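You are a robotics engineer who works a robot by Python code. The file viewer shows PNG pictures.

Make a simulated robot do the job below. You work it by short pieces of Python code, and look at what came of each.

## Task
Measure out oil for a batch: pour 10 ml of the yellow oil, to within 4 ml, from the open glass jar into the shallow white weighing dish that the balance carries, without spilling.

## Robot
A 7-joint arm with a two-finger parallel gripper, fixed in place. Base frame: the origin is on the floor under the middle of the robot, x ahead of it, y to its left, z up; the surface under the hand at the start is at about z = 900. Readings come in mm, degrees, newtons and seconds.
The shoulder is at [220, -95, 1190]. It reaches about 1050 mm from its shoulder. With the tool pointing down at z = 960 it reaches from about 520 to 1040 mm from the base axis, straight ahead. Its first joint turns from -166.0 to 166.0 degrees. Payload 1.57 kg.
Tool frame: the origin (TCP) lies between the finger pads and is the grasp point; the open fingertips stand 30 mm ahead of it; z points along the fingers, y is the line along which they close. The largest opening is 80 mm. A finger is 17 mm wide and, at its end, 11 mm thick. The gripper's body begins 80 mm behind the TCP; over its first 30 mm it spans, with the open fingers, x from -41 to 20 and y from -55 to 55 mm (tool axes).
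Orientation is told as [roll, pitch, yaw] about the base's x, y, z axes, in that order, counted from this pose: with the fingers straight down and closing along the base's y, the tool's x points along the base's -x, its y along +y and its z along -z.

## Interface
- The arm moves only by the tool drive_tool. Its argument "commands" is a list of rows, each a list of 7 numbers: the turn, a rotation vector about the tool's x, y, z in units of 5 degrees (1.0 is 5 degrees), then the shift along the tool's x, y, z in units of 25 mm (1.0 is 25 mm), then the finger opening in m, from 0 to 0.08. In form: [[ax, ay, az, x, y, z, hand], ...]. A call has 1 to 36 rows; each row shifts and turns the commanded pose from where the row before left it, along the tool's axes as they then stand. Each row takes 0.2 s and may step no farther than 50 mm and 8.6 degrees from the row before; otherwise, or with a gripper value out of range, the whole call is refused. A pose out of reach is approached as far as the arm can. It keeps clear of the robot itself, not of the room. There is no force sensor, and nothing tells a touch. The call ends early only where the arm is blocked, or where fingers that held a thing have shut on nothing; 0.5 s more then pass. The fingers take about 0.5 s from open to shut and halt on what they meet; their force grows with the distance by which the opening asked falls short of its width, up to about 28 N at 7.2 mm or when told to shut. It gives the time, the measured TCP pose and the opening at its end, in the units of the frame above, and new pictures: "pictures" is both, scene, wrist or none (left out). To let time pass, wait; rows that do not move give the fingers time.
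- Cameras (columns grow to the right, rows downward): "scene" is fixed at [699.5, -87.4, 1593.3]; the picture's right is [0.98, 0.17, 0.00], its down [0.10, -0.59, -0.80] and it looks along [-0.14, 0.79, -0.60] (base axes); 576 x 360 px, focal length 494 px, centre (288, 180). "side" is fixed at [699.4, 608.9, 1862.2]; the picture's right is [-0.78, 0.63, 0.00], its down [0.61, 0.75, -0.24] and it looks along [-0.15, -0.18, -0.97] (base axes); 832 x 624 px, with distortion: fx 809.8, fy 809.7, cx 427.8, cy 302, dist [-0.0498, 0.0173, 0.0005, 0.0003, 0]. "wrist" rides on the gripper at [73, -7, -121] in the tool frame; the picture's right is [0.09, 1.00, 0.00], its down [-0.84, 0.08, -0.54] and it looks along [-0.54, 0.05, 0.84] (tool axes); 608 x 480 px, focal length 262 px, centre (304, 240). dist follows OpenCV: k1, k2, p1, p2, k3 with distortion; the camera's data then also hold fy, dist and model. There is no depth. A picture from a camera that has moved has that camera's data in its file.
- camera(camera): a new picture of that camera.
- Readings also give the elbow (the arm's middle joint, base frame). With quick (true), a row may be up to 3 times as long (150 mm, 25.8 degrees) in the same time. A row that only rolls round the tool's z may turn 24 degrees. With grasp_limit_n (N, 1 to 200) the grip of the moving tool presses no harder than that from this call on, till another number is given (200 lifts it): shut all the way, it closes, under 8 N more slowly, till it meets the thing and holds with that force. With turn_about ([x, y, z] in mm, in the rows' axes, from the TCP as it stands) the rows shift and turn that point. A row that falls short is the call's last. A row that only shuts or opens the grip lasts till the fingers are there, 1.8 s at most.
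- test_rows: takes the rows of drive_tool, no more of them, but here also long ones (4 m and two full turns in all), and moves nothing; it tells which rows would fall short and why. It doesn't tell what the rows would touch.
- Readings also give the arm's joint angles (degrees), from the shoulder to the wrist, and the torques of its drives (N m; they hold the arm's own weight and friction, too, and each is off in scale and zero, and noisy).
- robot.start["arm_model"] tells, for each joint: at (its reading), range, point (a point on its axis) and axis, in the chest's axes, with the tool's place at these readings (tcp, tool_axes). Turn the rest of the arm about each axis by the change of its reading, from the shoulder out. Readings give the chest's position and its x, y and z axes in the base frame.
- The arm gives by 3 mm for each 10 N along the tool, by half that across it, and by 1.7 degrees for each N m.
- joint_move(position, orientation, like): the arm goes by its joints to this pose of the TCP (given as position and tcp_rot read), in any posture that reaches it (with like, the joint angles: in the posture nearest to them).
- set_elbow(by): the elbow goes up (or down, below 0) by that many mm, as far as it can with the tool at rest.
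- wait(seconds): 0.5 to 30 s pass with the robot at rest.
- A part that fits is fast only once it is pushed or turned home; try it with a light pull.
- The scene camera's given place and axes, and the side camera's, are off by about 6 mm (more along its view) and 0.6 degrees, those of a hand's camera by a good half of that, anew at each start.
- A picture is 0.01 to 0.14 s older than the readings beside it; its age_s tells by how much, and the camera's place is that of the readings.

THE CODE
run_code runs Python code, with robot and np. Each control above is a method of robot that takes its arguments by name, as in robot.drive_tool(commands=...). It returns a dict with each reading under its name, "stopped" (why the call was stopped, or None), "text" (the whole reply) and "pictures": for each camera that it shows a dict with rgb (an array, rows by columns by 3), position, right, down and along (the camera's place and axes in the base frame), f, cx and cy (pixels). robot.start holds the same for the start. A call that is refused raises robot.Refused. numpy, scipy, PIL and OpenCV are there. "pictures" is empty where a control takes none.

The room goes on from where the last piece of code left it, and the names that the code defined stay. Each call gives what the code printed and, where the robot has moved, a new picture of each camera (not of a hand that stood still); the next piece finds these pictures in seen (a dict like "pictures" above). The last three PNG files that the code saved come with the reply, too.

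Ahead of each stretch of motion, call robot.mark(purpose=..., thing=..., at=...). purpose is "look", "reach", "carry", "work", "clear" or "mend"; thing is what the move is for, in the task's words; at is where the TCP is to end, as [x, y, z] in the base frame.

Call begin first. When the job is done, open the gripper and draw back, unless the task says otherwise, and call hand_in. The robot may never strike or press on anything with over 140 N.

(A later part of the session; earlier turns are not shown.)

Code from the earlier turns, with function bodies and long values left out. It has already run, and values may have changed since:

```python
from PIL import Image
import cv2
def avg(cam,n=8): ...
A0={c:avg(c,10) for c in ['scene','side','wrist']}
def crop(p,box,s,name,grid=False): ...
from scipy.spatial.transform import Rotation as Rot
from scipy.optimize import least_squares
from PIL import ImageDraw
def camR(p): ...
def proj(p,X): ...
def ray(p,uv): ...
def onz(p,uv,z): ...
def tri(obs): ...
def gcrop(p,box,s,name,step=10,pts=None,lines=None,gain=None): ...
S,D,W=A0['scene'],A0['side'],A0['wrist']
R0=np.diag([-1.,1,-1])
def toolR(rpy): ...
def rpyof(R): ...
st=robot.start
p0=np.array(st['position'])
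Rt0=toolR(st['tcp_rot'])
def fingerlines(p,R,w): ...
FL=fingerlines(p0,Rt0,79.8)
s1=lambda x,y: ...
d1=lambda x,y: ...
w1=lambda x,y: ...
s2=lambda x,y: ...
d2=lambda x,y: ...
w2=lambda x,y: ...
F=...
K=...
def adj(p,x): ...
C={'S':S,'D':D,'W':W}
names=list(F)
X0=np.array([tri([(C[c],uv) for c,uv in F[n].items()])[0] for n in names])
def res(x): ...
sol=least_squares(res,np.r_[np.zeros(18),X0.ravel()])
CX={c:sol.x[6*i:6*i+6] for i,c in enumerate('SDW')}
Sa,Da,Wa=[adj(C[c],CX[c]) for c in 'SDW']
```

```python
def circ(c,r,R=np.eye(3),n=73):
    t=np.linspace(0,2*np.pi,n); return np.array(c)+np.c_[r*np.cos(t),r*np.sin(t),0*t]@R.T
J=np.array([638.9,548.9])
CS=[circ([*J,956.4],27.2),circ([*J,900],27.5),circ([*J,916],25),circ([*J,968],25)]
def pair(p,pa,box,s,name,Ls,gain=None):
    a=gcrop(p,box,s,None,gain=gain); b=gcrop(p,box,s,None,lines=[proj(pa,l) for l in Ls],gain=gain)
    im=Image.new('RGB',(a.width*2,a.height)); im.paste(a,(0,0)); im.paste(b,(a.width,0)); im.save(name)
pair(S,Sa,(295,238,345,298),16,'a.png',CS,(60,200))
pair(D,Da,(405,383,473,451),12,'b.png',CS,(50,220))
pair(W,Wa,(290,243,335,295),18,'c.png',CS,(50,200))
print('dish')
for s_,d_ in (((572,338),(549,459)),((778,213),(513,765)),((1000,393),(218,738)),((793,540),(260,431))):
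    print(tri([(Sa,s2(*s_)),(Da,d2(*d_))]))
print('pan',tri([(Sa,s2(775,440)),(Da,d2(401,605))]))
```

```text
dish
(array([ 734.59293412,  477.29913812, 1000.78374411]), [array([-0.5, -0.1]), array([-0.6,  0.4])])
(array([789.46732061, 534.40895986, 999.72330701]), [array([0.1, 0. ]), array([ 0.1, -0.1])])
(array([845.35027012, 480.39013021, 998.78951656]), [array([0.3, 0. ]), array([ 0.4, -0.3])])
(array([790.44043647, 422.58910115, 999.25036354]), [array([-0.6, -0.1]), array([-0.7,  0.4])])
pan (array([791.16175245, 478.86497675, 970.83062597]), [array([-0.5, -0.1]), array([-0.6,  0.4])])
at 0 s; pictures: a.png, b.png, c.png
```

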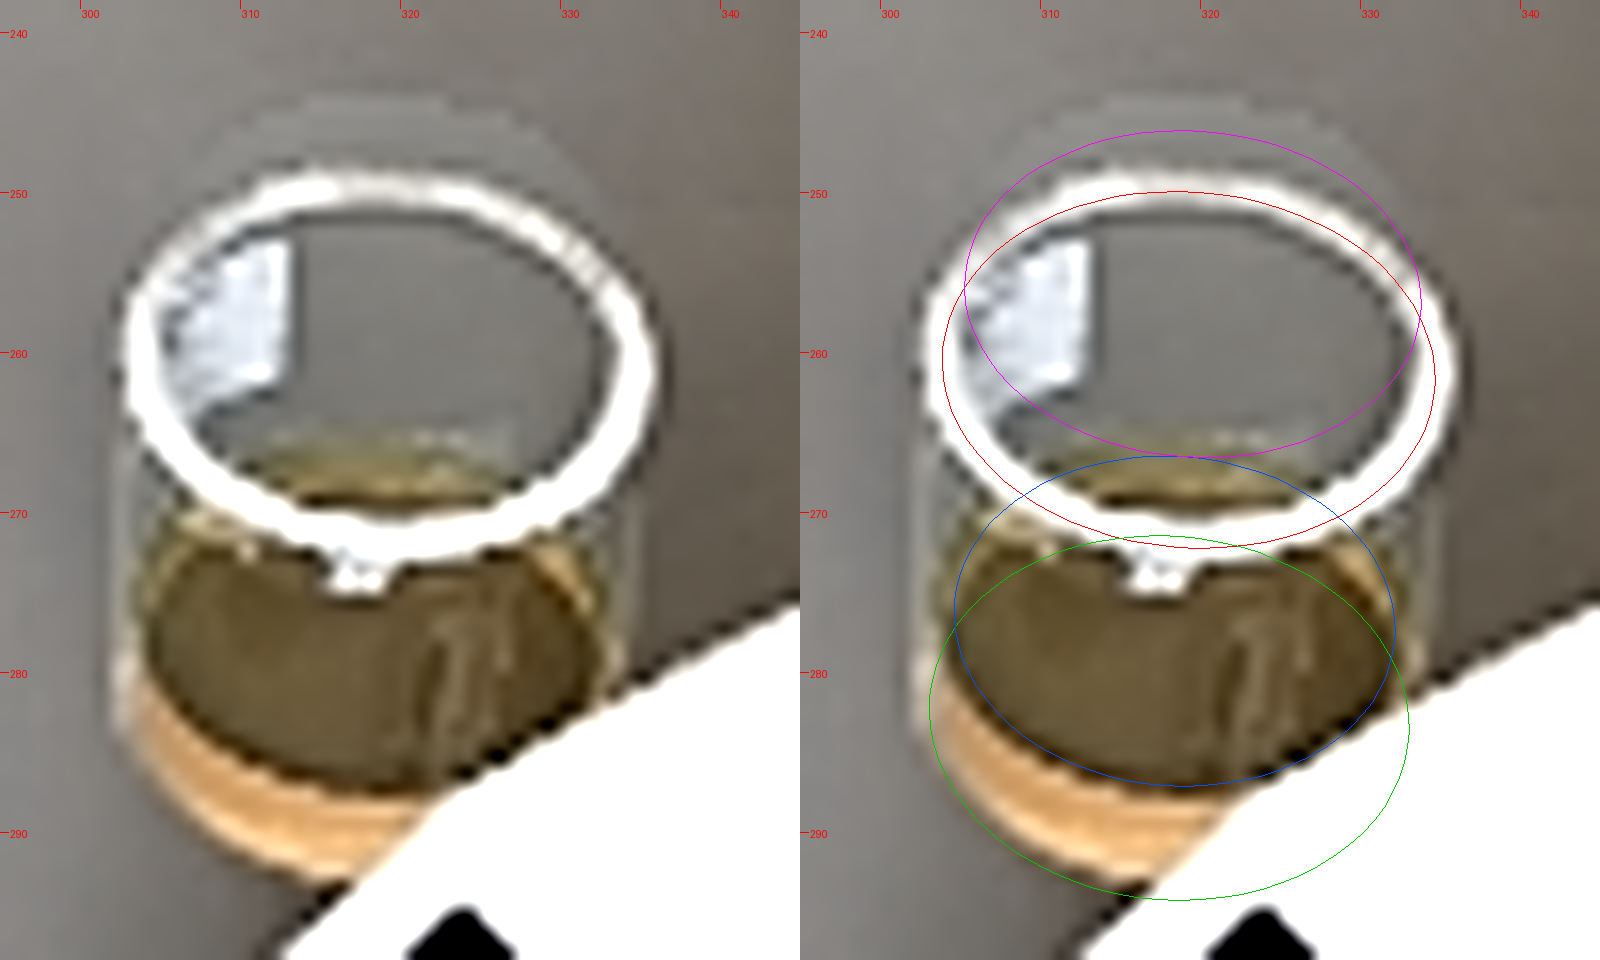

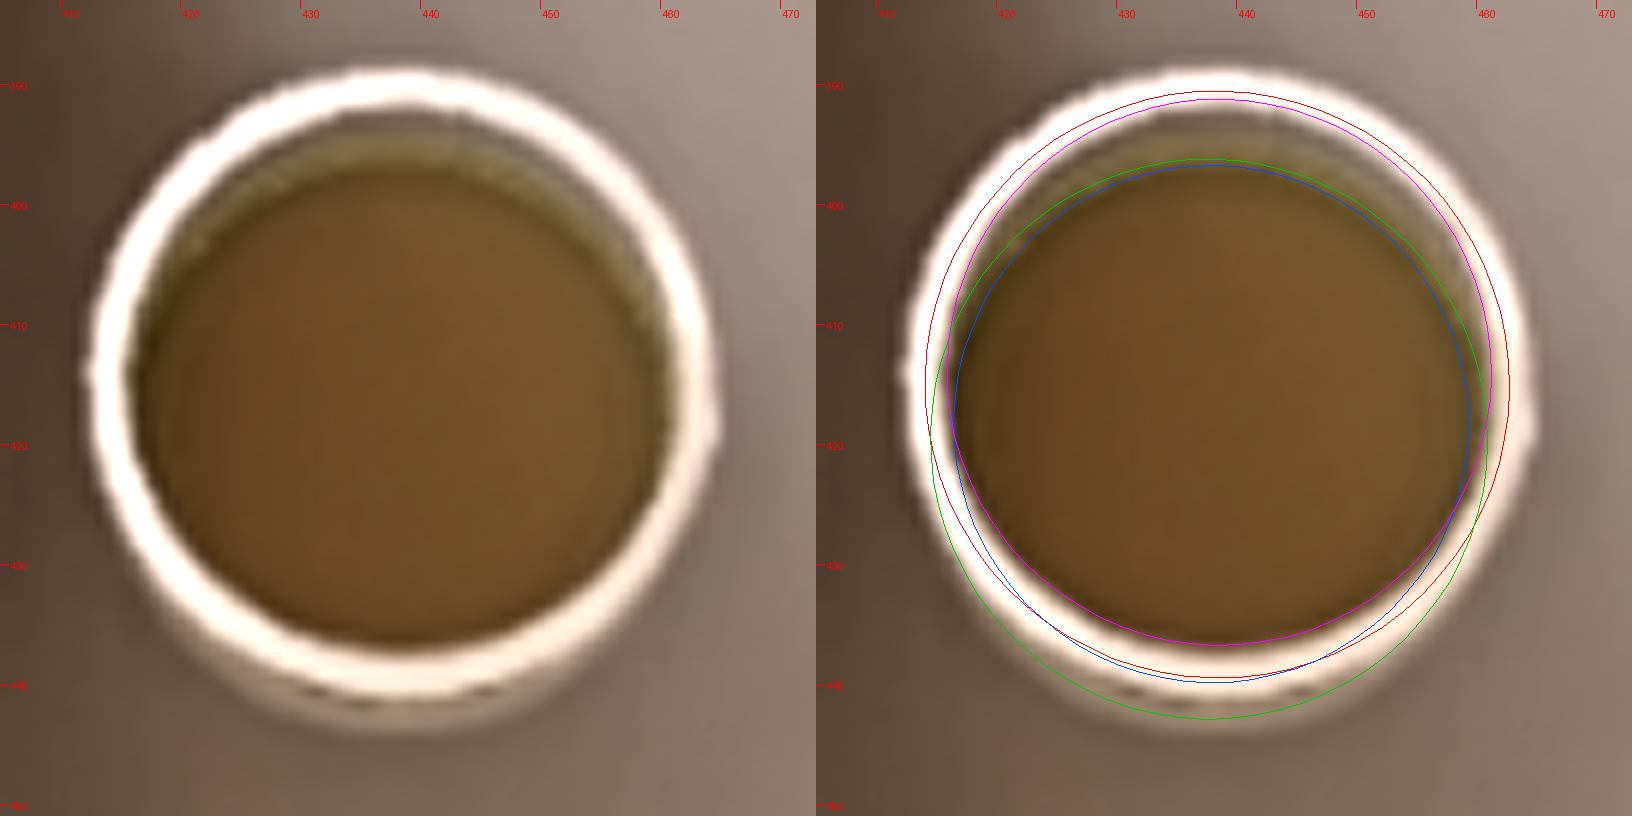

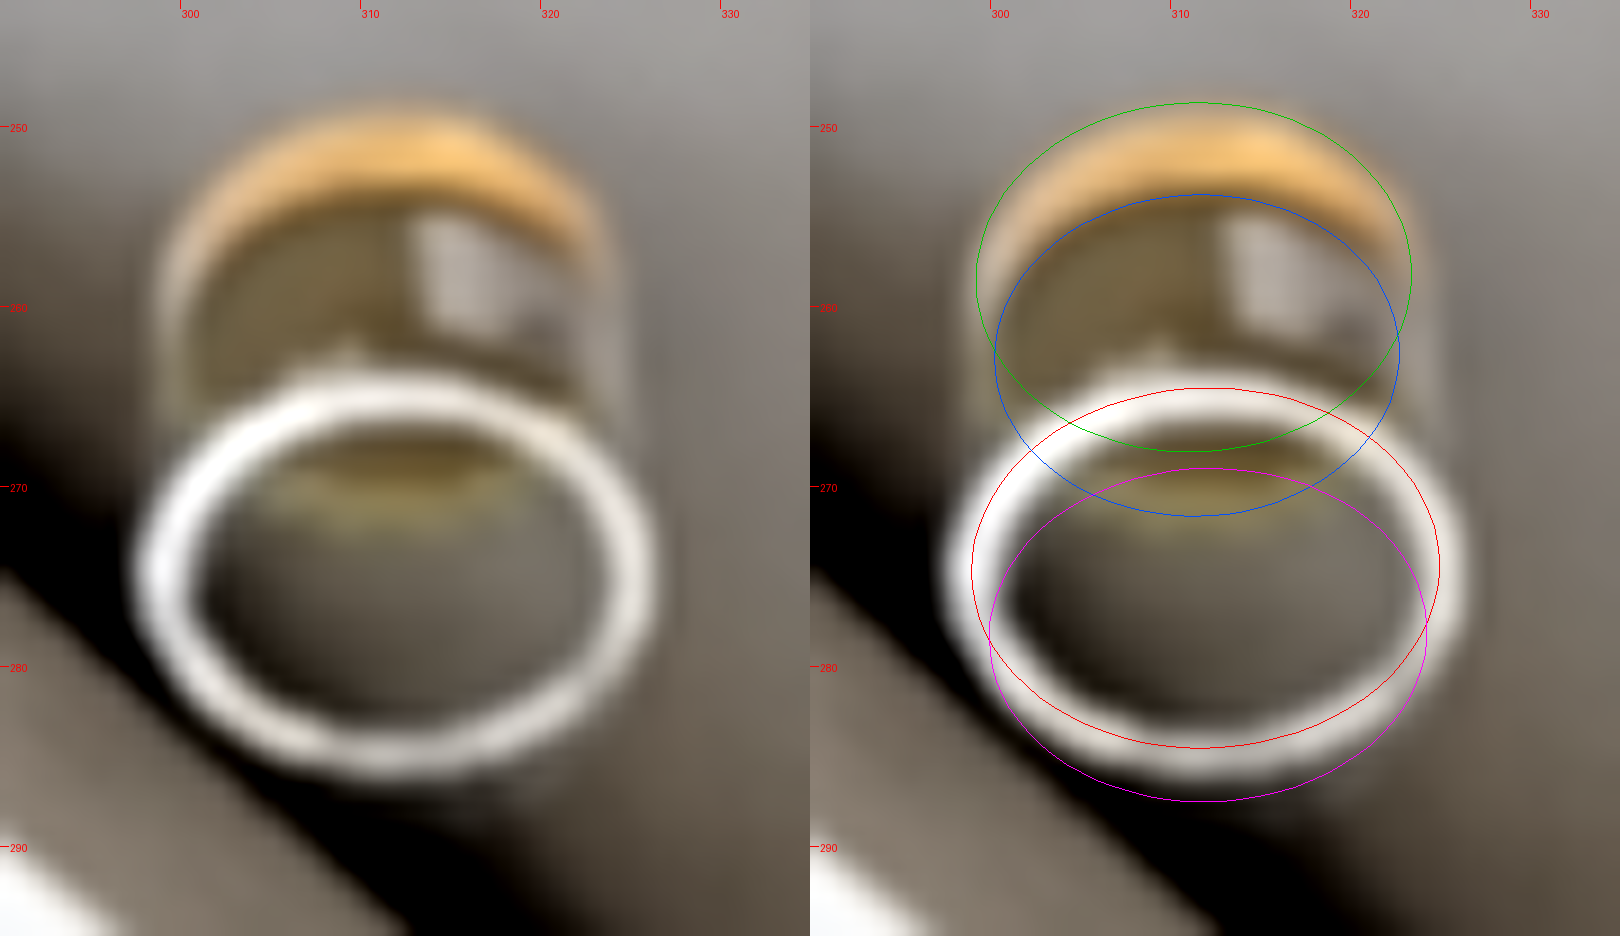

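```python
from scipy.spatial.transform import Slerp
e1=onz(Da,d2(800,305),963); e2=onz(Da,d2(728,957),963); e3=onz(Da,d2(815,305),905); e4=onz(Da,d2(742,950),905)
u=(e2-e1)[:2]; u/=np.linalg.norm(u); n=np.array([-u[1],u[0]])
print('edge heading',np.degrees(np.arctan2(u[1],u[0])),[round(float((J-e[:2])@n),1) for e in (e1,e2,e3,e4)])
def graspR(h,p):
    h,p=np.radians([h,p]); z=np.array([np.cos(h)*np.cos(p),np.sin(h)*np.cos(p),-np.sin(p)])
    x=np.array([np.cos(h)*np.sin(p),np.sin(h)*np.sin(p),np.cos(p)]); return np.c_[x,np.cross(z,x),z]
def rows_of(poses,cur,hand):
    p,R=cur; rows=[]
    for i,(q,Q) in enumerate(poses):
        rv=np.degrees(Rot.from_matrix(R.T@Q).as_rotvec())/5; sh=R.T@(q-p)/25
        rows.append([*map(float,rv),*map(float,sh),float(hand[i] if np.ndim(hand) else hand)]); p,R=q,Q
    return rows
def ease(t): return t*t*(3-2*t)
AM=st['arm_model']; CP=np.array(st['chest position']); CA=np.array(st['chest axes']).T
def fk(q,allp=False):
    R=np.eye(3); t=np.zeros(3); pts=[]
    for a,pt,ax,qi in zip(AM['at'],AM['point'],AM['axis'],q):
        ax=np.array(ax)/np.linalg.norm(ax); pt=np.array(pt); pts.append(CP+CA@(R@pt+t))
        Ri=Rot.from_rotvec(ax*np.radians(qi-a)).as_matrix(); t=t+R@(pt-Ri@pt); R=R@Ri
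    P_=CP+CA@(R@np.array(AM['tcp'])+t); R_=CA@R@np.array(AM['tool_axes']).T
    return (P_,R_,pts) if allp else (P_,R_)
def ik(p,R,q0):
    def r(q):
        P_,R_=fk(q); return np.r_[P_-p,300*Rot.from_matrix(R_@R.T).as_rotvec(),0.05*(q-q0)]
    s=least_squares(r,q0); return s.x,np.linalg.norm(s.fun[:6])
HG,PG=-28,24
Rg=graspR(HG,PG); pg=np.array([*J,933.])
ppre=pg-95*Rg[:,2]+np.array([0,0,0.])
print(rpyof(Rg),ppre,np.degrees(Rot.from_matrix(Rg@Rt0.T).as_rotvec()))
N=32
sl=Slerp([0,1],Rot.from_matrix([Rt0,Rg]))
path=[(p0+(ppre-p0)*ease(k/N),sl(ease(k/N)).as_matrix()) for k in range(1,N+1)]
q=np.array(st['joint angles'])
for k,(p,R) in enumerate(path):
    q,e=ik(p,R,q)
    if k%3==1: pts=fk(q,True)[2]; print(k,np.round(q),round(e,1),'tcp',np.round(p),'wrist',np.round(pts[5]),'elbow',np.round(pts[3]))
print(robot.test_rows(commands=rows_of(path,(p0,Rt0),0.08))['text'])
```

```text
edge heading 45.29035857868986 [58.2, 58.2, 57.2, 57.9]
[-1.27222187e-14  6.60000000e+01  1.52000000e+02] [562.27178753 589.6439433  971.63998109] [-84.61310301  21.01800401 129.98758474]
1 [-78.  28.  -2.  79. -25.  88.  49.] 0.0 tcp [ 360.  506. 1253.] wrist [ 361.  510. 1478.] elbow [ 271.  141. 1554.]
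4 [-76.  32.  -0.  75. -28.  94.  39.] 0.0 tcp [ 372.  511. 1237.] wrist [ 375.  533. 1461.] elbow [ 282.  164. 1536.]
7 [-75.  39.   1.  67. -36. 105.  22.] 0.0 tcp [ 390.  519. 1212.] wrist [ 393.  571. 1430.] elbow [ 298.  202. 1500.]
10 [-75.  49.   0.  56. -49. 120.  -1.] 0.0 tcp [ 414.  528. 1178.] wrist [ 407.  618. 1385.] elbow [ 310.  247. 1446.]
13 [-77.  60.  -4.  43. -64. 137. -32.] 0.0 tcp [ 441.  540. 1140.] wrist [ 412.  662. 1327.] elbow [ 310.  291. 1373.]
16 [-80.  72. -14.  28. -79. 151. -69.] 0.1 tcp [ 470.  552. 1101.] wrist [ 406.  696. 1261.] elbow [ 304.  323. 1286.]
19 [ -80.   84.  -24.   13.  -90.  160. -101.] 1.0 tcp [ 498.  563. 1062.] wrist [ 396.  710. 1197.] elbow [ 311.  332. 1198.]
22 [ -80.   89.  -21.   11.  -89.  146. -106.] 0.1 tcp [ 523.  573. 1026.] wrist [ 386.  711. 1141.] elbow [ 309.  332. 1161.]
25 [ -78.   98.  -24.   -3.  -92.  143. -121.] 0.0 tcp [543. 582. 998.] wrist [ 381.  701. 1098.] elbow [ 325.  318. 1093.]
28 [ -77.  103.  -24.  -10.  -91.  137. -127.] 0.0 tcp [557. 588. 979.] wrist [ 380.  691. 1072.] elbow [ 332.  306. 1059.]
31 [ -76.  104.  -24.  -12.  -91.  134. -129.] 0.0 tcp [562. 590. 972.] wrist [ 381.  686. 1063.] elbow [ 335.  302. 1047.]
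every row is in reach
at 0 s; pictures: scene, wrist, side
```

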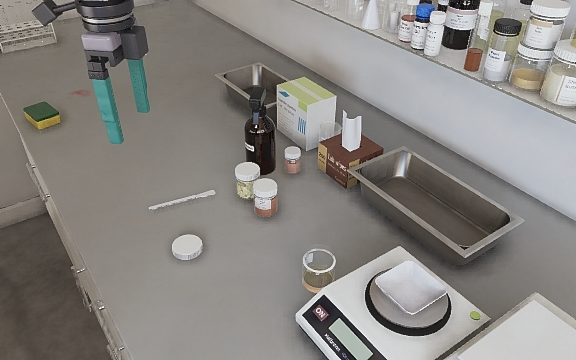

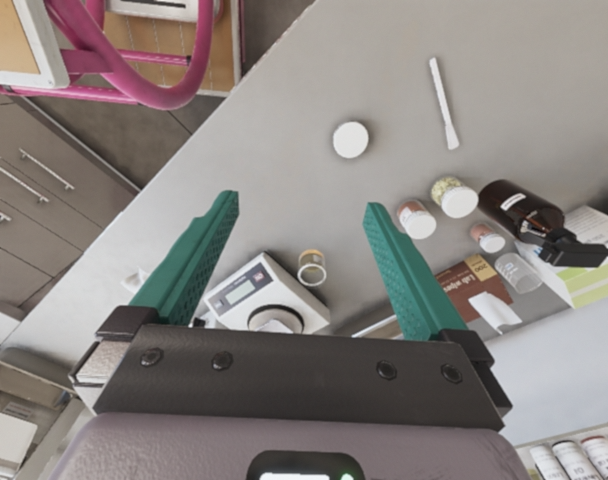

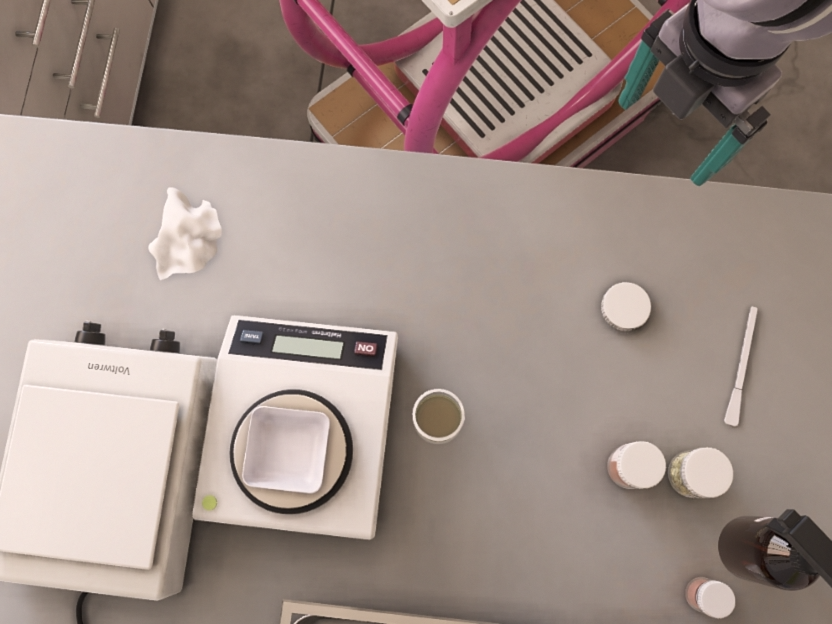

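```python
HG,PG=-16,25
Rg=graspR(HG,PG); pg=np.array([*J,933.])
ppre=pg-72*Rg[:,2]+np.array([0,0,10.])
def Rz(a): return Rot.from_euler('z',a,degrees=True).as_matrix()
N=26
Rd=graspR(HG,90); r0=np.degrees(Rot.from_matrix(Rd.T@Rt0).as_rotvec())[2]; print(r0)
def bez(P,t):
    P=[np.array(p,float) for p in P]
    while len(P)>1: P=[a+(b-a)*t for a,b in zip(P[:-1],P[1:])]
    return P[0]
path=[]
for k in range(1,N+1):
    s=ease(k/N); path.append((bez([p0,ppre+np.array([-70,10,70]),ppre],s),graspR(HG,90+(PG-90)*s)@Rz(r0*(1-s))))
def showik(path,q,every=3):
    q=np.array(q,float)
    for k,(p,R) in enumerate(path):
        q,e=ik(p,R,q)
        if k%every==every-1 or k==len(path)-1: pts=fk(q,True)[2]; print(k,np.round(q),round(e,1),'tcp',np.round(p),'wrist',np.round(pts[5]),round(np.linalg.norm(pts[5]-pts[1])),'elbow',np.round(pts[3]))
    return q
q=showik(path+[(pg,Rg)],st['joint angles'])
DC=np.array([790,478.7,999.6])
def pourpose(theta,lip,hp=-38,psi=-12):
    # jar frame = base axes at grasp; pour azimuth in jar frame = HG+psi
    a=np.radians(HG+psi); d=np.array([np.cos(a),np.sin(a),0]); ax=np.array([-d[1],d[0],0])
    Rj=Rz(hp-(HG+psi))@Rot.from_rotvec(ax*np.radians(theta)).as_matrix()
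    l=24.5*d+np.array([0,0,972-pg[2]])
    return lip-Rj@l,Rj@Rg
pp=[(pg+[0,0,50],Rg),(pg+[0,0,100],Rg)]+[pourpose(t,DC+[-5,5,25+max(0,70-t)]) for t in (20,40,60,70,80,88)]
q=showik(pp,q,1)
print(robot.test_rows(commands=rows_of(path+[(pg,Rg)]+pp,(p0,Rt0),0.08))['text'])
rr=np.array(rows_of(path,(p0,Rt0),0.08)); print(np.linalg.norm(rr[:,:3],axis=1).max()*5,np.linalg.norm(rr[:,3:6],axis=1).max()*25)
```

```text
163.89994251425549
2 [-78.  29.  -1.  80. -26.  85.  47.] 0.0 tcp [ 369.  511. 1241.] wrist [ 360.  513. 1465.] 682 elbow [ 272.  146. 1550.]
5 [-77.  33.  -0.  79. -32.  81.  35.] 0.0 tcp [ 397.  523. 1201.] wrist [ 364.  533. 1424.] 685 elbow [ 279.  170. 1531.]
8 [-77.  39.  -0.  77. -42.  78.  18.] 0.0 tcp [ 434.  539. 1149.] wrist [ 367.  558. 1363.] 691 elbow [ 287.  204. 1500.]
11 [-78.  47.  -1.  75. -53.  76.  -1.] 0.0 tcp [ 474.  553. 1096.] wrist [ 370.  583. 1293.] 701 elbow [ 291.  241. 1459.]
14 [-80.  54.  -4.  71. -63.  76. -23.] 0.0 tcp [ 511.  563. 1049.] wrist [ 372.  602. 1221.] 714 elbow [ 289.  275. 1411.]
17 [-81.  61.  -7.  68. -71.  78. -44.] 0.0 tcp [ 541.  567. 1012.] wrist [ 374.  615. 1156.] 727 elbow [ 284.  301. 1364.]
20 [-83.  67. -10.  64. -77.  80. -62.] 0.0 tcp [562. 568. 988.] wrist [ 377.  621. 1105.] 737 elbow [ 278.  317. 1324.]
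23 [-84.  70. -13.  62. -80.  82. -74.] 0.0 tcp [574. 567. 976.] wrist [ 380.  623. 1075.] 744 elbow [ 275.  325. 1299.]
26 [-79.  75. -13.  60. -82.  77. -74.] 0.0 tcp [639. 549. 933.] wrist [ 443.  605. 1028.] 752 elbow [ 313.  326. 1263.]
0 [-79.  70. -14.  63. -82.  78. -76.] 0.0 tcp [639. 549. 983.] wrist [ 443.  605. 1078.] 743 elbow [ 309.  318. 1301.]
1 [-79.  65. -14.  65. -82.  79. -80.] 0.0 tcp [ 639.  549. 1033.] wrist [ 443.  605. 1128.] 737 elbow [ 304.  308. 1335.]
2 [-61.  64.  -4.  54. -68.  76. -91.] 0.0 tcp [ 756.  506. 1046.] wrist [ 608.  568. 1204.] 768 elbow [ 417.  262. 1346.]
3 [-52.  60.   7.  55. -56.  70. -96.] 0.0 tcp [ 750.  511. 1040.] wrist [ 652.  534. 1241.] 764 elbow [ 459.  223. 1369.]
4 [ -41.   60.   20.   55.  -44.   67. -103.] 0.0 tcp [ 749.  512. 1036.] wrist [ 709.  489. 1257.] 765 elbow [ 508.  178. 1371.]
5 [ -36.   62.   26.   54.  -38.   67. -108.] 0.0 tcp [ 750.  511. 1034.] wrist [ 740.  465. 1254.] 767 elbow [ 533.  156. 1362.]
6 [ -31.   64.   32.   53.  -33.   69. -114.] 0.0 tcp [ 751.  510. 1042.] wrist [ 772.  440. 1255.] 771 elbow [ 555.  134. 1351.]
7 [ -28.   66.   37.   51.  -29.   72. -118.] 0.0 tcp [ 754.  508. 1048.] wrist [ 797.  421. 1250.] 776 elbow [ 571.  118. 1338.]
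every row is in reach
10.150593432310838 23.025143346353932
at 0 s; pictures: scene, wrist, side
```

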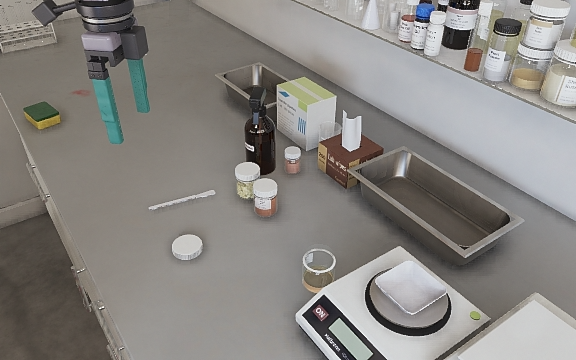

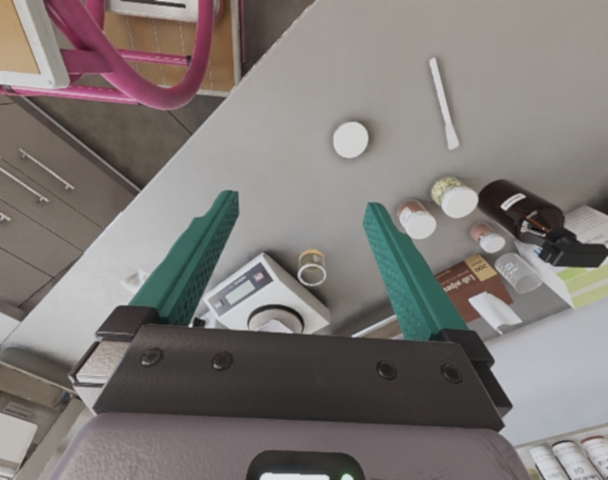

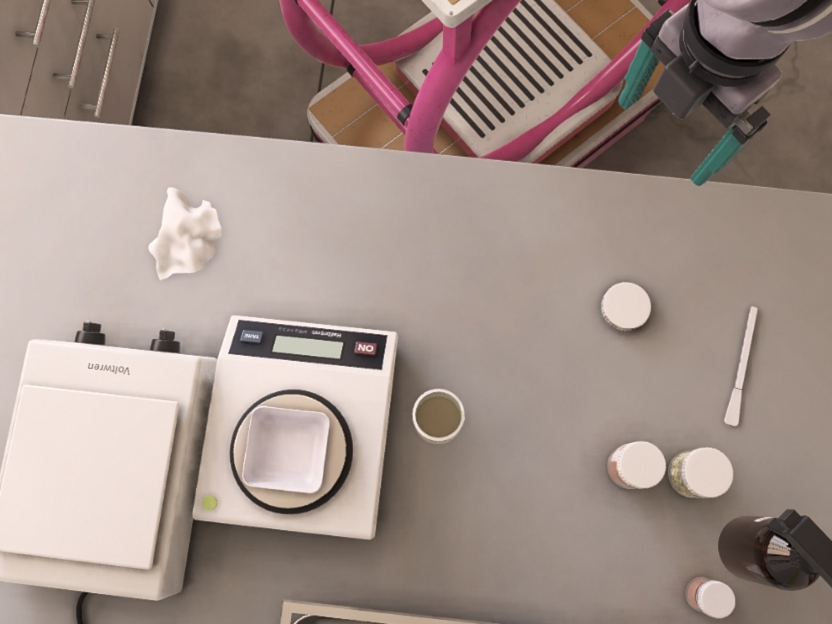

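```python
N=32; path=[]
for k in range(1,N+1):
    s=ease(k/N); path.append((bez([p0,ppre+np.array([-70,10,70]),ppre],s),graspR(HG,90+(PG-90)*s)@Rz(r0*(1-s))))
cur=(p0,Rt0)
def go(path,hand,**kw):
    global cur,last
    r=robot.drive_tool(commands=rows_of(path,cur,hand),**kw); cur=path[-1]; last=r
    Rm=toolR(r['tcp_rot'])
    print('t',r['clock'],'stopped',r['stopped'],'pos',r['position'],'err',np.round(np.array(r['position'])-cur[0],1),'roterr',np.round(np.degrees(Rot.from_matrix(Rm@cur[1].T).as_rotvec()),2),'w',r['gripper_width'],'q',r['joint angles'])
    return r
robot.mark(purpose='reach',thing='open glass jar of yellow oil',at=[float(v) for v in pg])
r=go(path,0.08)
```

```text
t 7.5 stopped None pos [574.0, 567.1, 975.6] err [-2.2  0.2  2.2] roterr [-0.05  0.12 -0.18] w 79.8 q [-83.9, 70.6, -12.8, 62.5, -81.3, 83.0, -76.5]
at 7 s; pictures: scene, wrist, side
```

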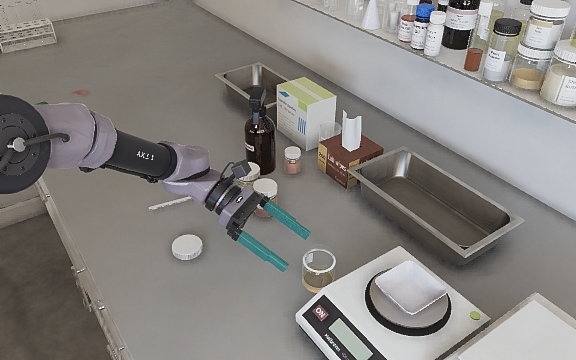

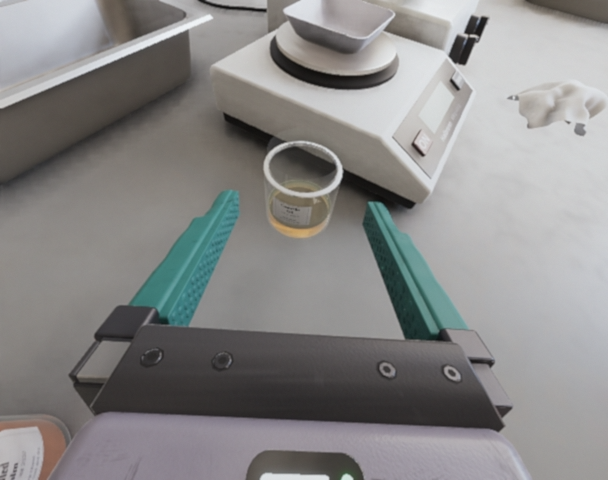

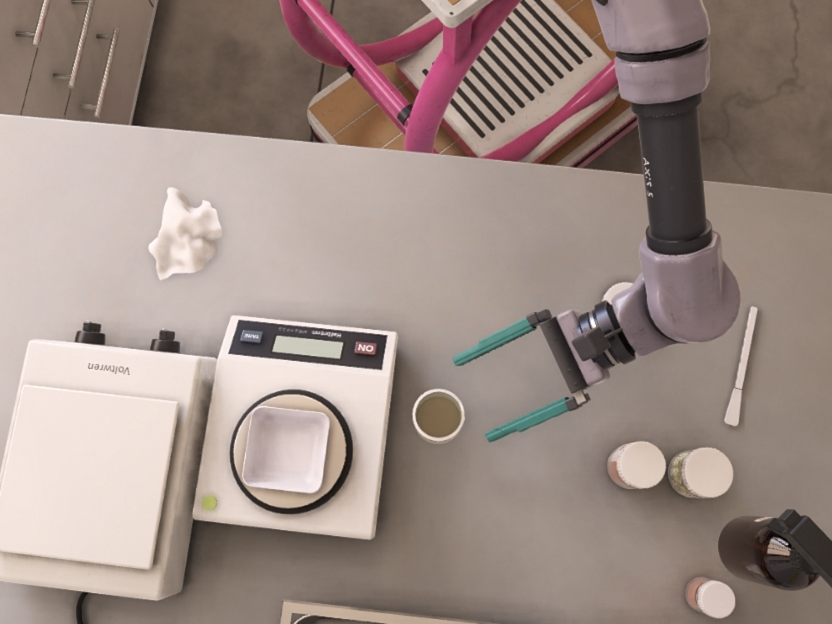

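```python
A1={c:avg(c,12) for c in ['scene','side','wrist']}
p1=np.array(last['position']); R1=toolR(last['tcp_rot'])
W1=A1['wrist']; W1a=adj(W1,CX['W'])
FL1=fingerlines(p1,R1,79.8)
CS=[circ([*J,956.4],27.2),circ([*J,900],27.5),circ([*J,916],26.5),circ([*J,972],26)]
pair(W1,W1a,(255,125,355,245),9,'a.png',CS,(50,220))
gcrop(A1['scene'],(220,190,350,300),9,'b.png',lines=[proj(Sa,l) for l in FL1])
gcrop(A1['side'],(400,300,600,460),6,'c.png',20,lines=[proj(Da,l) for l in FL1])
```

```text
at 7 s; pictures: a.png, b.png, c.png
```

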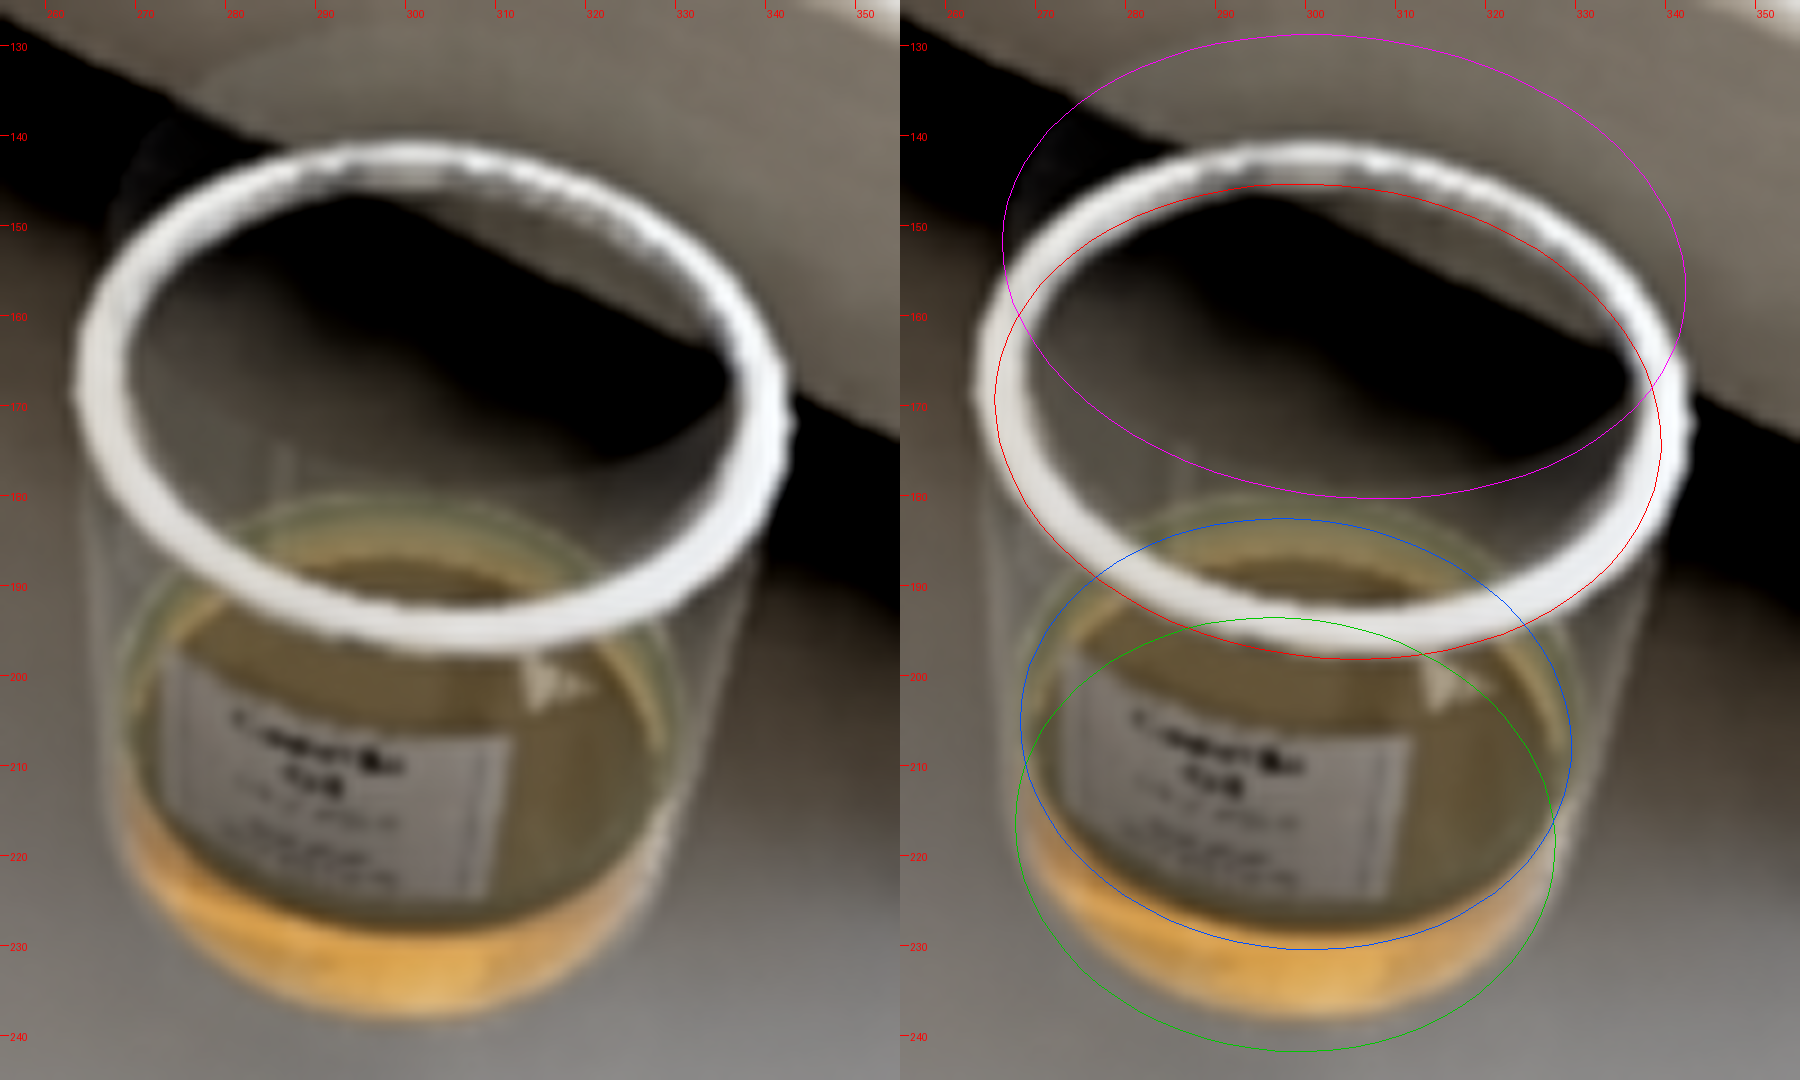

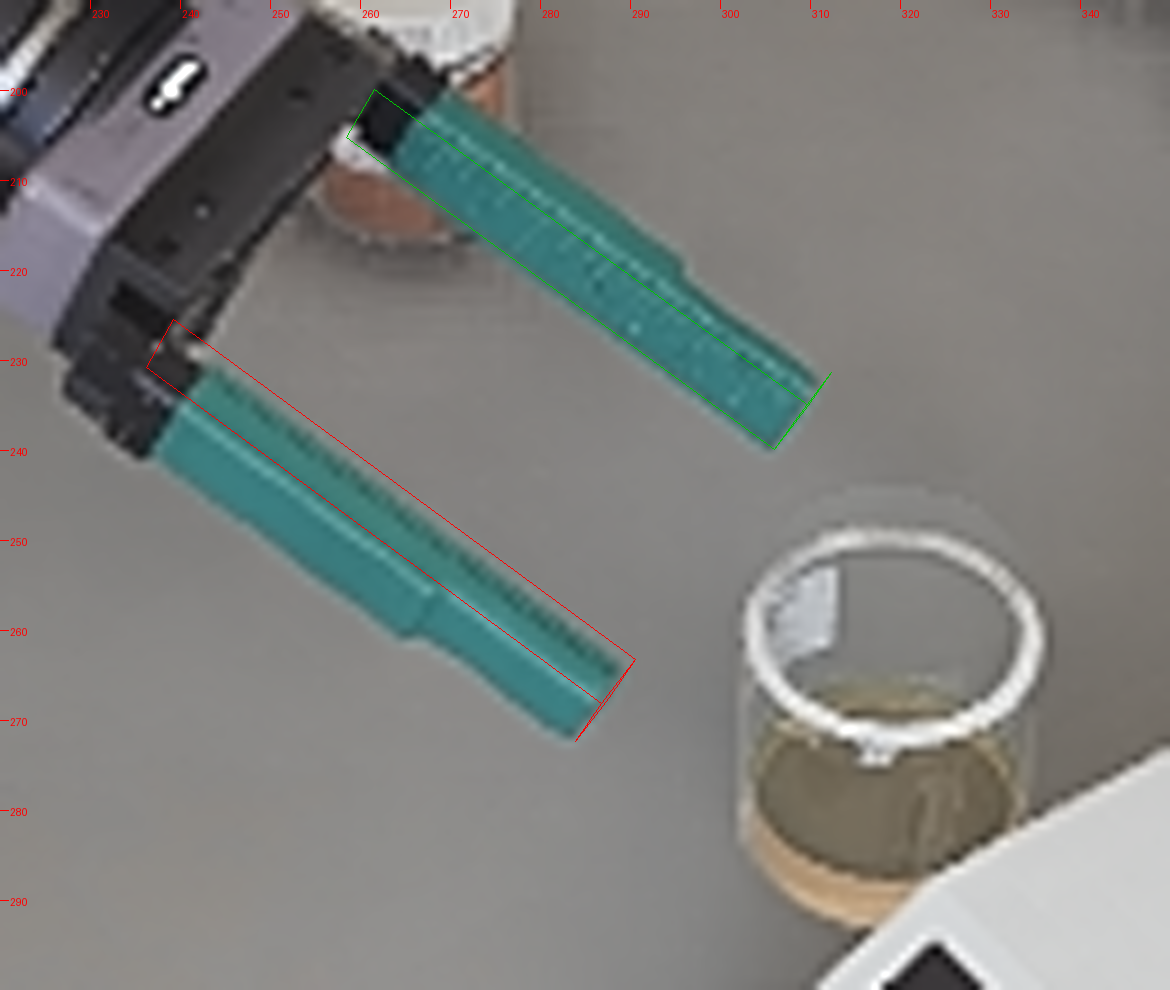

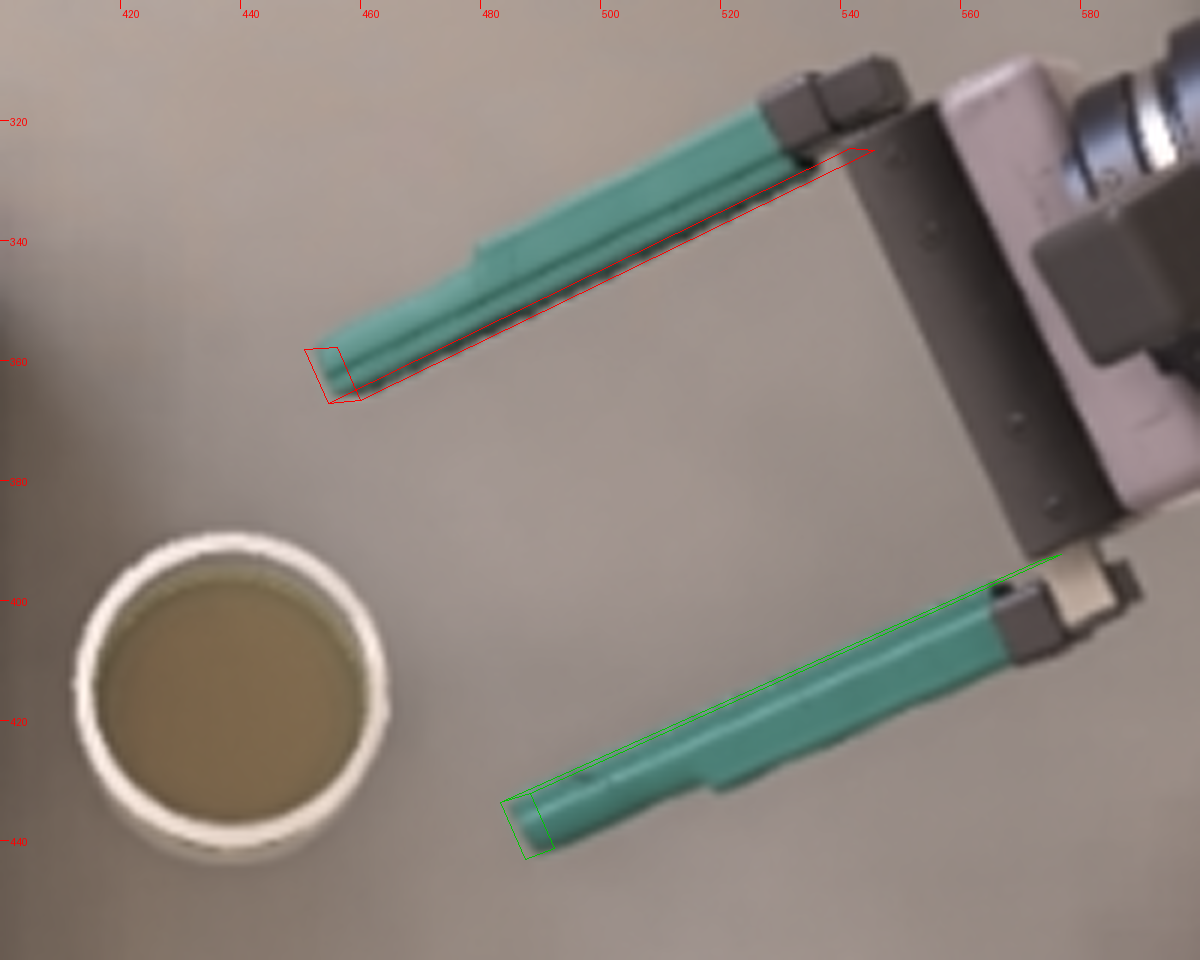

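```python
from scipy.ndimage import map_coordinates
def samp(img,uv): return map_coordinates(img,[uv[...,1]-.5,uv[...,0]-.5],order=1)
def ringpts(p,pa,c,r,R=np.eye(3),half=5):
    g=p['f32'].mean(2); uv=proj(pa,circ(c,r,R,49)); out=[]
    for i in range(48):
        t=uv[i+1]-uv[i-1 if i else 47]; n=np.array([t[1],-t[0]]); n/=np.linalg.norm(n)
        s=np.linspace(-half,half,81); v=samp(g,uv[i]+s[:,None]*n); k=v.argmax()
        if k<3 or k>77: continue
        lo,hi=(v[k]+v[:k].min())/2,(v[k]+v[k:].min())/2
        a=np.where(v>lo)[0]; a=k
        while a>0 and v[a]>lo: a-=1
        b=k
        while b<80 and v[b]>hi: b+=1
        out.append(uv[i]+n*(s[a]+s[b])/2)
    return np.array(out)
def cdist(pa,pts,c,r,R=np.eye(3)):
    uv=proj(pa,circ(c,r,R,361)); ce=uv.mean(0)
    d=np.linalg.norm(pts[:,None]-uv[None,:-1],axis=2); i=d.argmin(1)
    t=uv[i+1]-uv[i]; n=np.c_[t[:,1],-t[:,0]]; n/=np.linalg.norm(n,axis=1)[:,None]
    n*=np.sign(((uv[i]-ce)*n).sum(1))[:,None]
    return ((pts-uv[i])*n).sum(1)
views=[(S,Sa,3),(D,Da,4),(W,Wa,3),(W1,W1a,8)]
RP=[ringpts(p,pa,[J[0]+1,J[1]-.5,957.4],27.2,half=h) for p,pa,h in views]
for use in ([0,1,2],[0,1,2,3],[3],[1,3]):
    s=least_squares(lambda x:np.concatenate([cdist(views[i][1],RP[i],x[:3],x[3] if len(use)>1 else 27.3) for i in use]),[*J,957,27.2],loss='soft_l1',f_scale=.5)
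    print(use,np.round(s.x,2),np.round(s.fun.std(),2))
# dish and balance points in the new wrist view
dish=np.array([[734.6,477.3,999.6],[789.5,534.4,999.6],[845.4,480.4,999.6],[790.4,422.6,999.6],[734.6,477.3,999.6]])
XB=dict(zip(names,sol.x[18:].reshape(-1,3)))
gcrop(W1,(195,0,495,215),5,'a.png',20,lines=[proj(W1a,dish)],pts=proj(W1a,[XB[n] for n in ('dp1','dp2','dp3','bc1','on')]))
```

```text
[0, 1, 2] [638.85 548.89 957.57  27.24] 0.35
[0, 1, 2, 3] [639.1  548.63 958.64  27.  ] 0.44
[3] [641.62 547.81 956.49  27.2 ] 0.18
[1, 3] [639.02 548.74 959.01  26.96] 0.3
at 7 s; pictures: a.png
```

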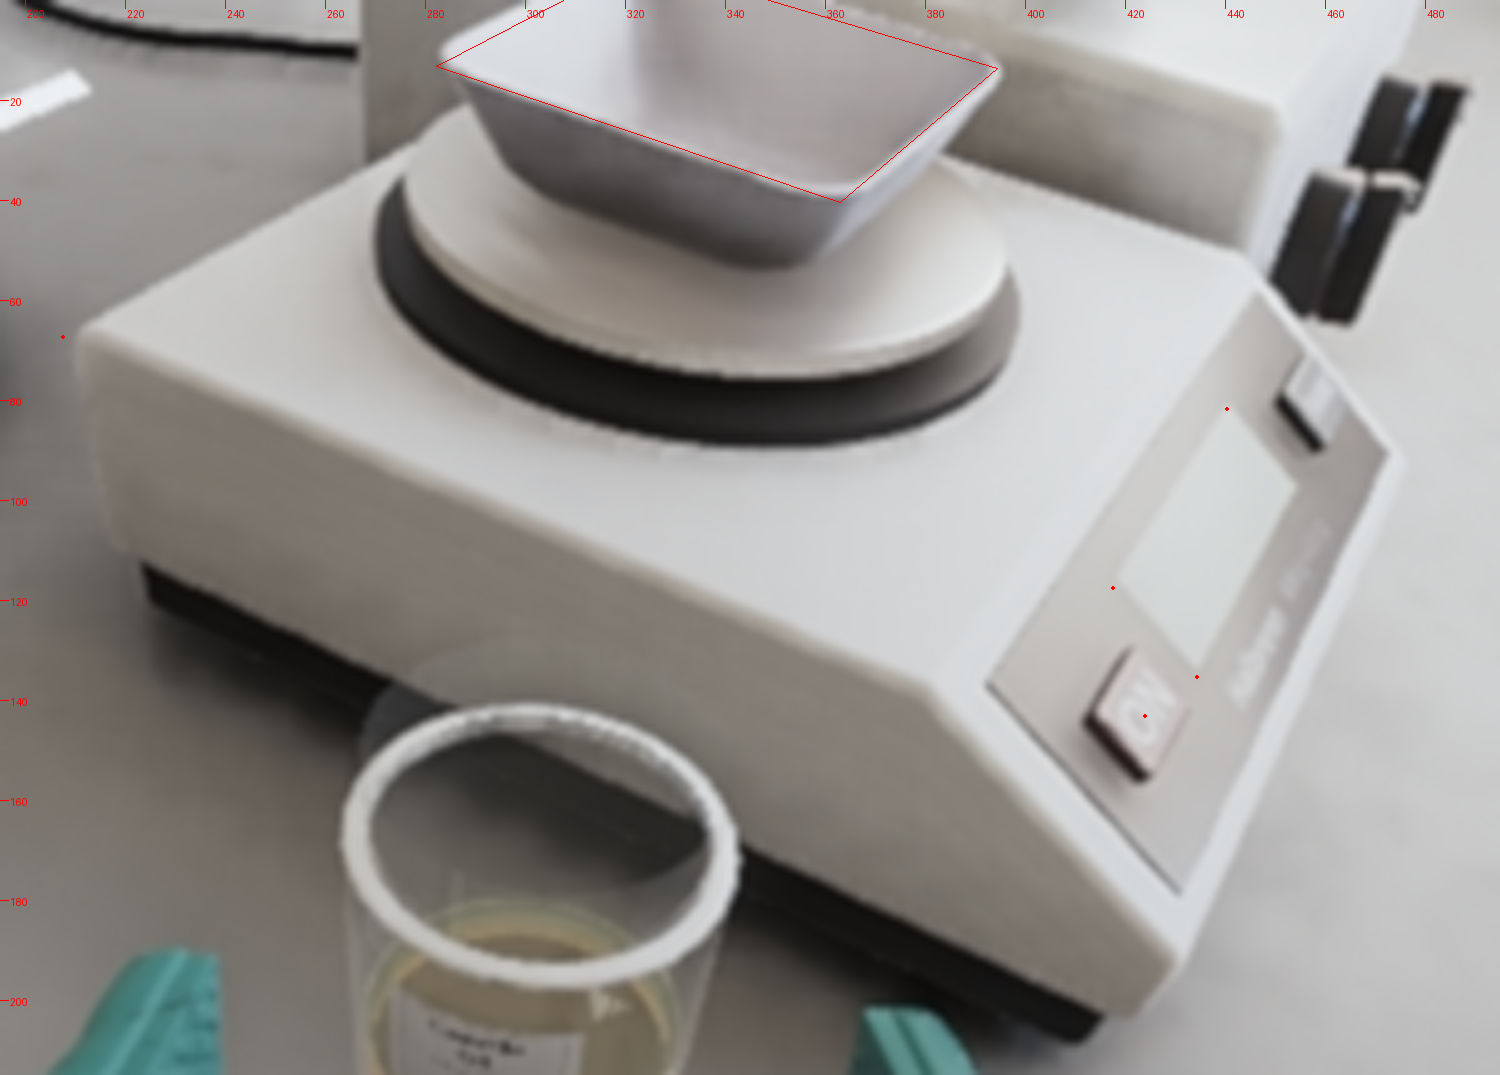

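```python
J=np.array([639.5,548.6]); pg=np.array([*J,933.5])
cur=(p1,cur[1])
robot.mark(purpose='reach',thing='open glass jar of yellow oil',at=[float(v) for v in pg])
N=10
path=[(p1+(pg-p1)*ease(k/N),Rg) for k in range(1,N+1)]
r=go(path,0.074,pictures='wrist')
Wopen=r['pictures']['wrist']
if r['stopped'] is None and np.linalg.norm(np.array(r['position'])-pg)<4:
    r=go([(pg,Rg)]*2,0.0,grasp_limit_n=20)
```

```text
t 9.8 stopped None pos [638.7, 546.7, 931.2] err [-0.8 -1.9 -2.3] roterr [-0.16  0.05 -0.16] w 74.1 q [-78.8, 74.8, -13.3, 60.4, -81.9, 77.1, -73.5]
t 11.6 stopped None pos [638.5, 546.3, 931.2] err [-1.  -2.3 -2.3] roterr [-0.05  0.12 -0.28] w 56.4 q [-78.8, 74.7, -13.3, 60.7, -82.0, 76.9, -73.1]
at 12 s; pictures: scene, wrist, side
```

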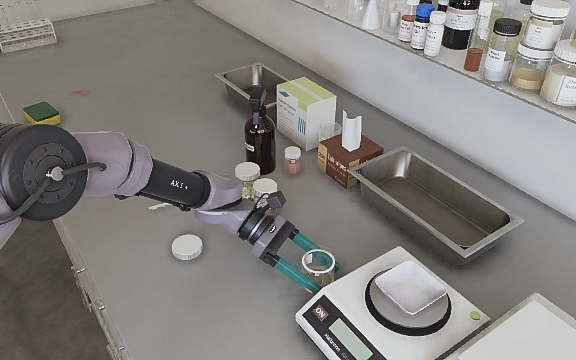

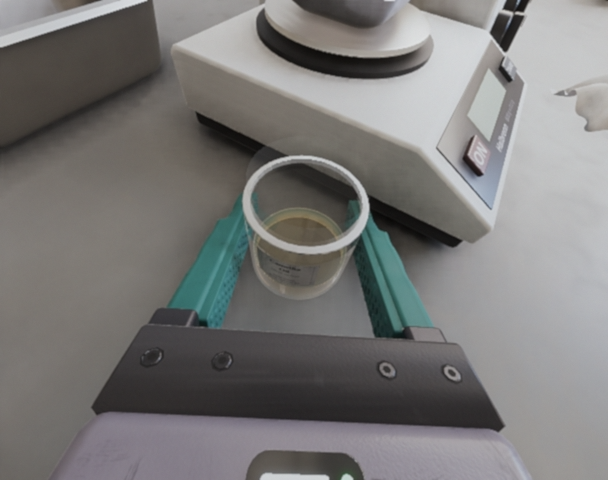

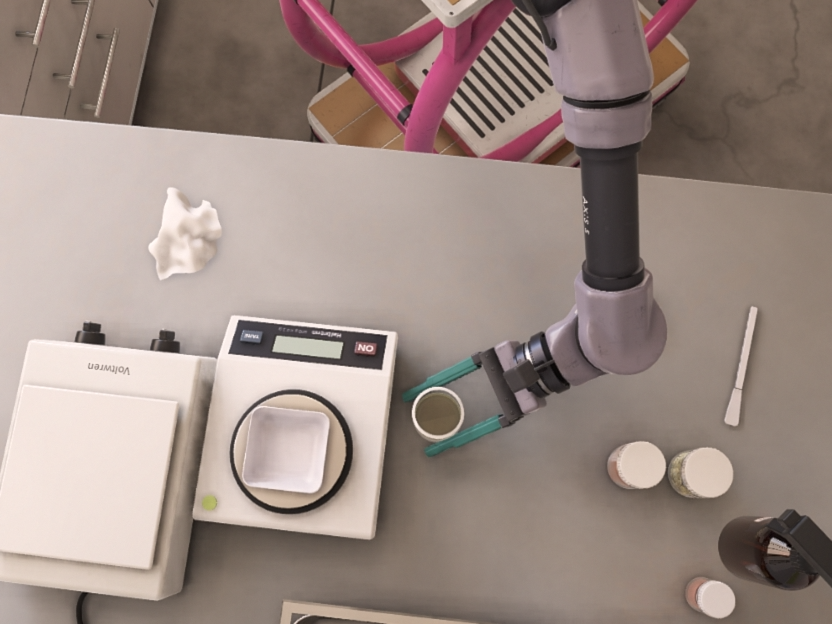

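```python
A2={c:avg(c,16) for c in ['scene','side','wrist']}
p2=np.array(last['position']); R2=toolR(last['tcp_rot']); cmd2=cur
W2=A2['wrist']; W2a=adj(W2,CX['W'])
views=[(A2['scene'],Sa,3),(A2['side'],Da,4),(W2,W2a,12)]
RP=[ringpts(p,pa,[638.5,546.5,958],27.2,half=h) for p,pa,h in views]
for use in ([0,1],[0,1,2],[2],[1,2]):
    s=least_squares(lambda x:np.concatenate([cdist(views[i][1],RP[i],x[:3],x[3] if len(use)>1 else 27.2) for i in use]),[*J,957,27.2],loss='soft_l1',f_scale=.5)
    print(use,np.round(s.x,2),np.round(s.fun.std(),2))
gcrop(W2,(230,125,385,310),7,'a.png',gain=(30,170))
gcrop(Wopen,(230,125,385,310),7,'b.png',gain=(30,170))
print(last['text'])
```

```text
[0, 1] [637.81 546.8  957.59  27.3 ] 0.33
[0, 1, 2] [638.31 545.88 958.85  26.63] 0.62
[2] [640.14 545.16 956.65  27.2 ] 0.34
[1, 2] [638.22 545.94 959.    26.58] 0.66
clock: 11.6
position: [638.5, 546.3, 931.2]
tcp_rot: [0.2, 64.9, 163.9]
gripper_width: 56.4
joint angles: [-78.8, 74.7, -13.3, 60.7, -82.0, 76.9, -73.1]
joint torques: [-0.28, -36.04, -3.6, -5.83, -0.47, 0.7, 0.06]
elbow: [315.1, 324.2, 1264.5]
joints allow a turn about the tool's z of: [250.0, -100.0]
chest position: [220.2, 1.9, 1189.0]
chest axes: [[1.0, 0.0, -0.0008], [0.0, 1.0, -0.0011], [0.0008, 0.0011, 1.0]]
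at 12 s; pictures: a.png, b.png
```

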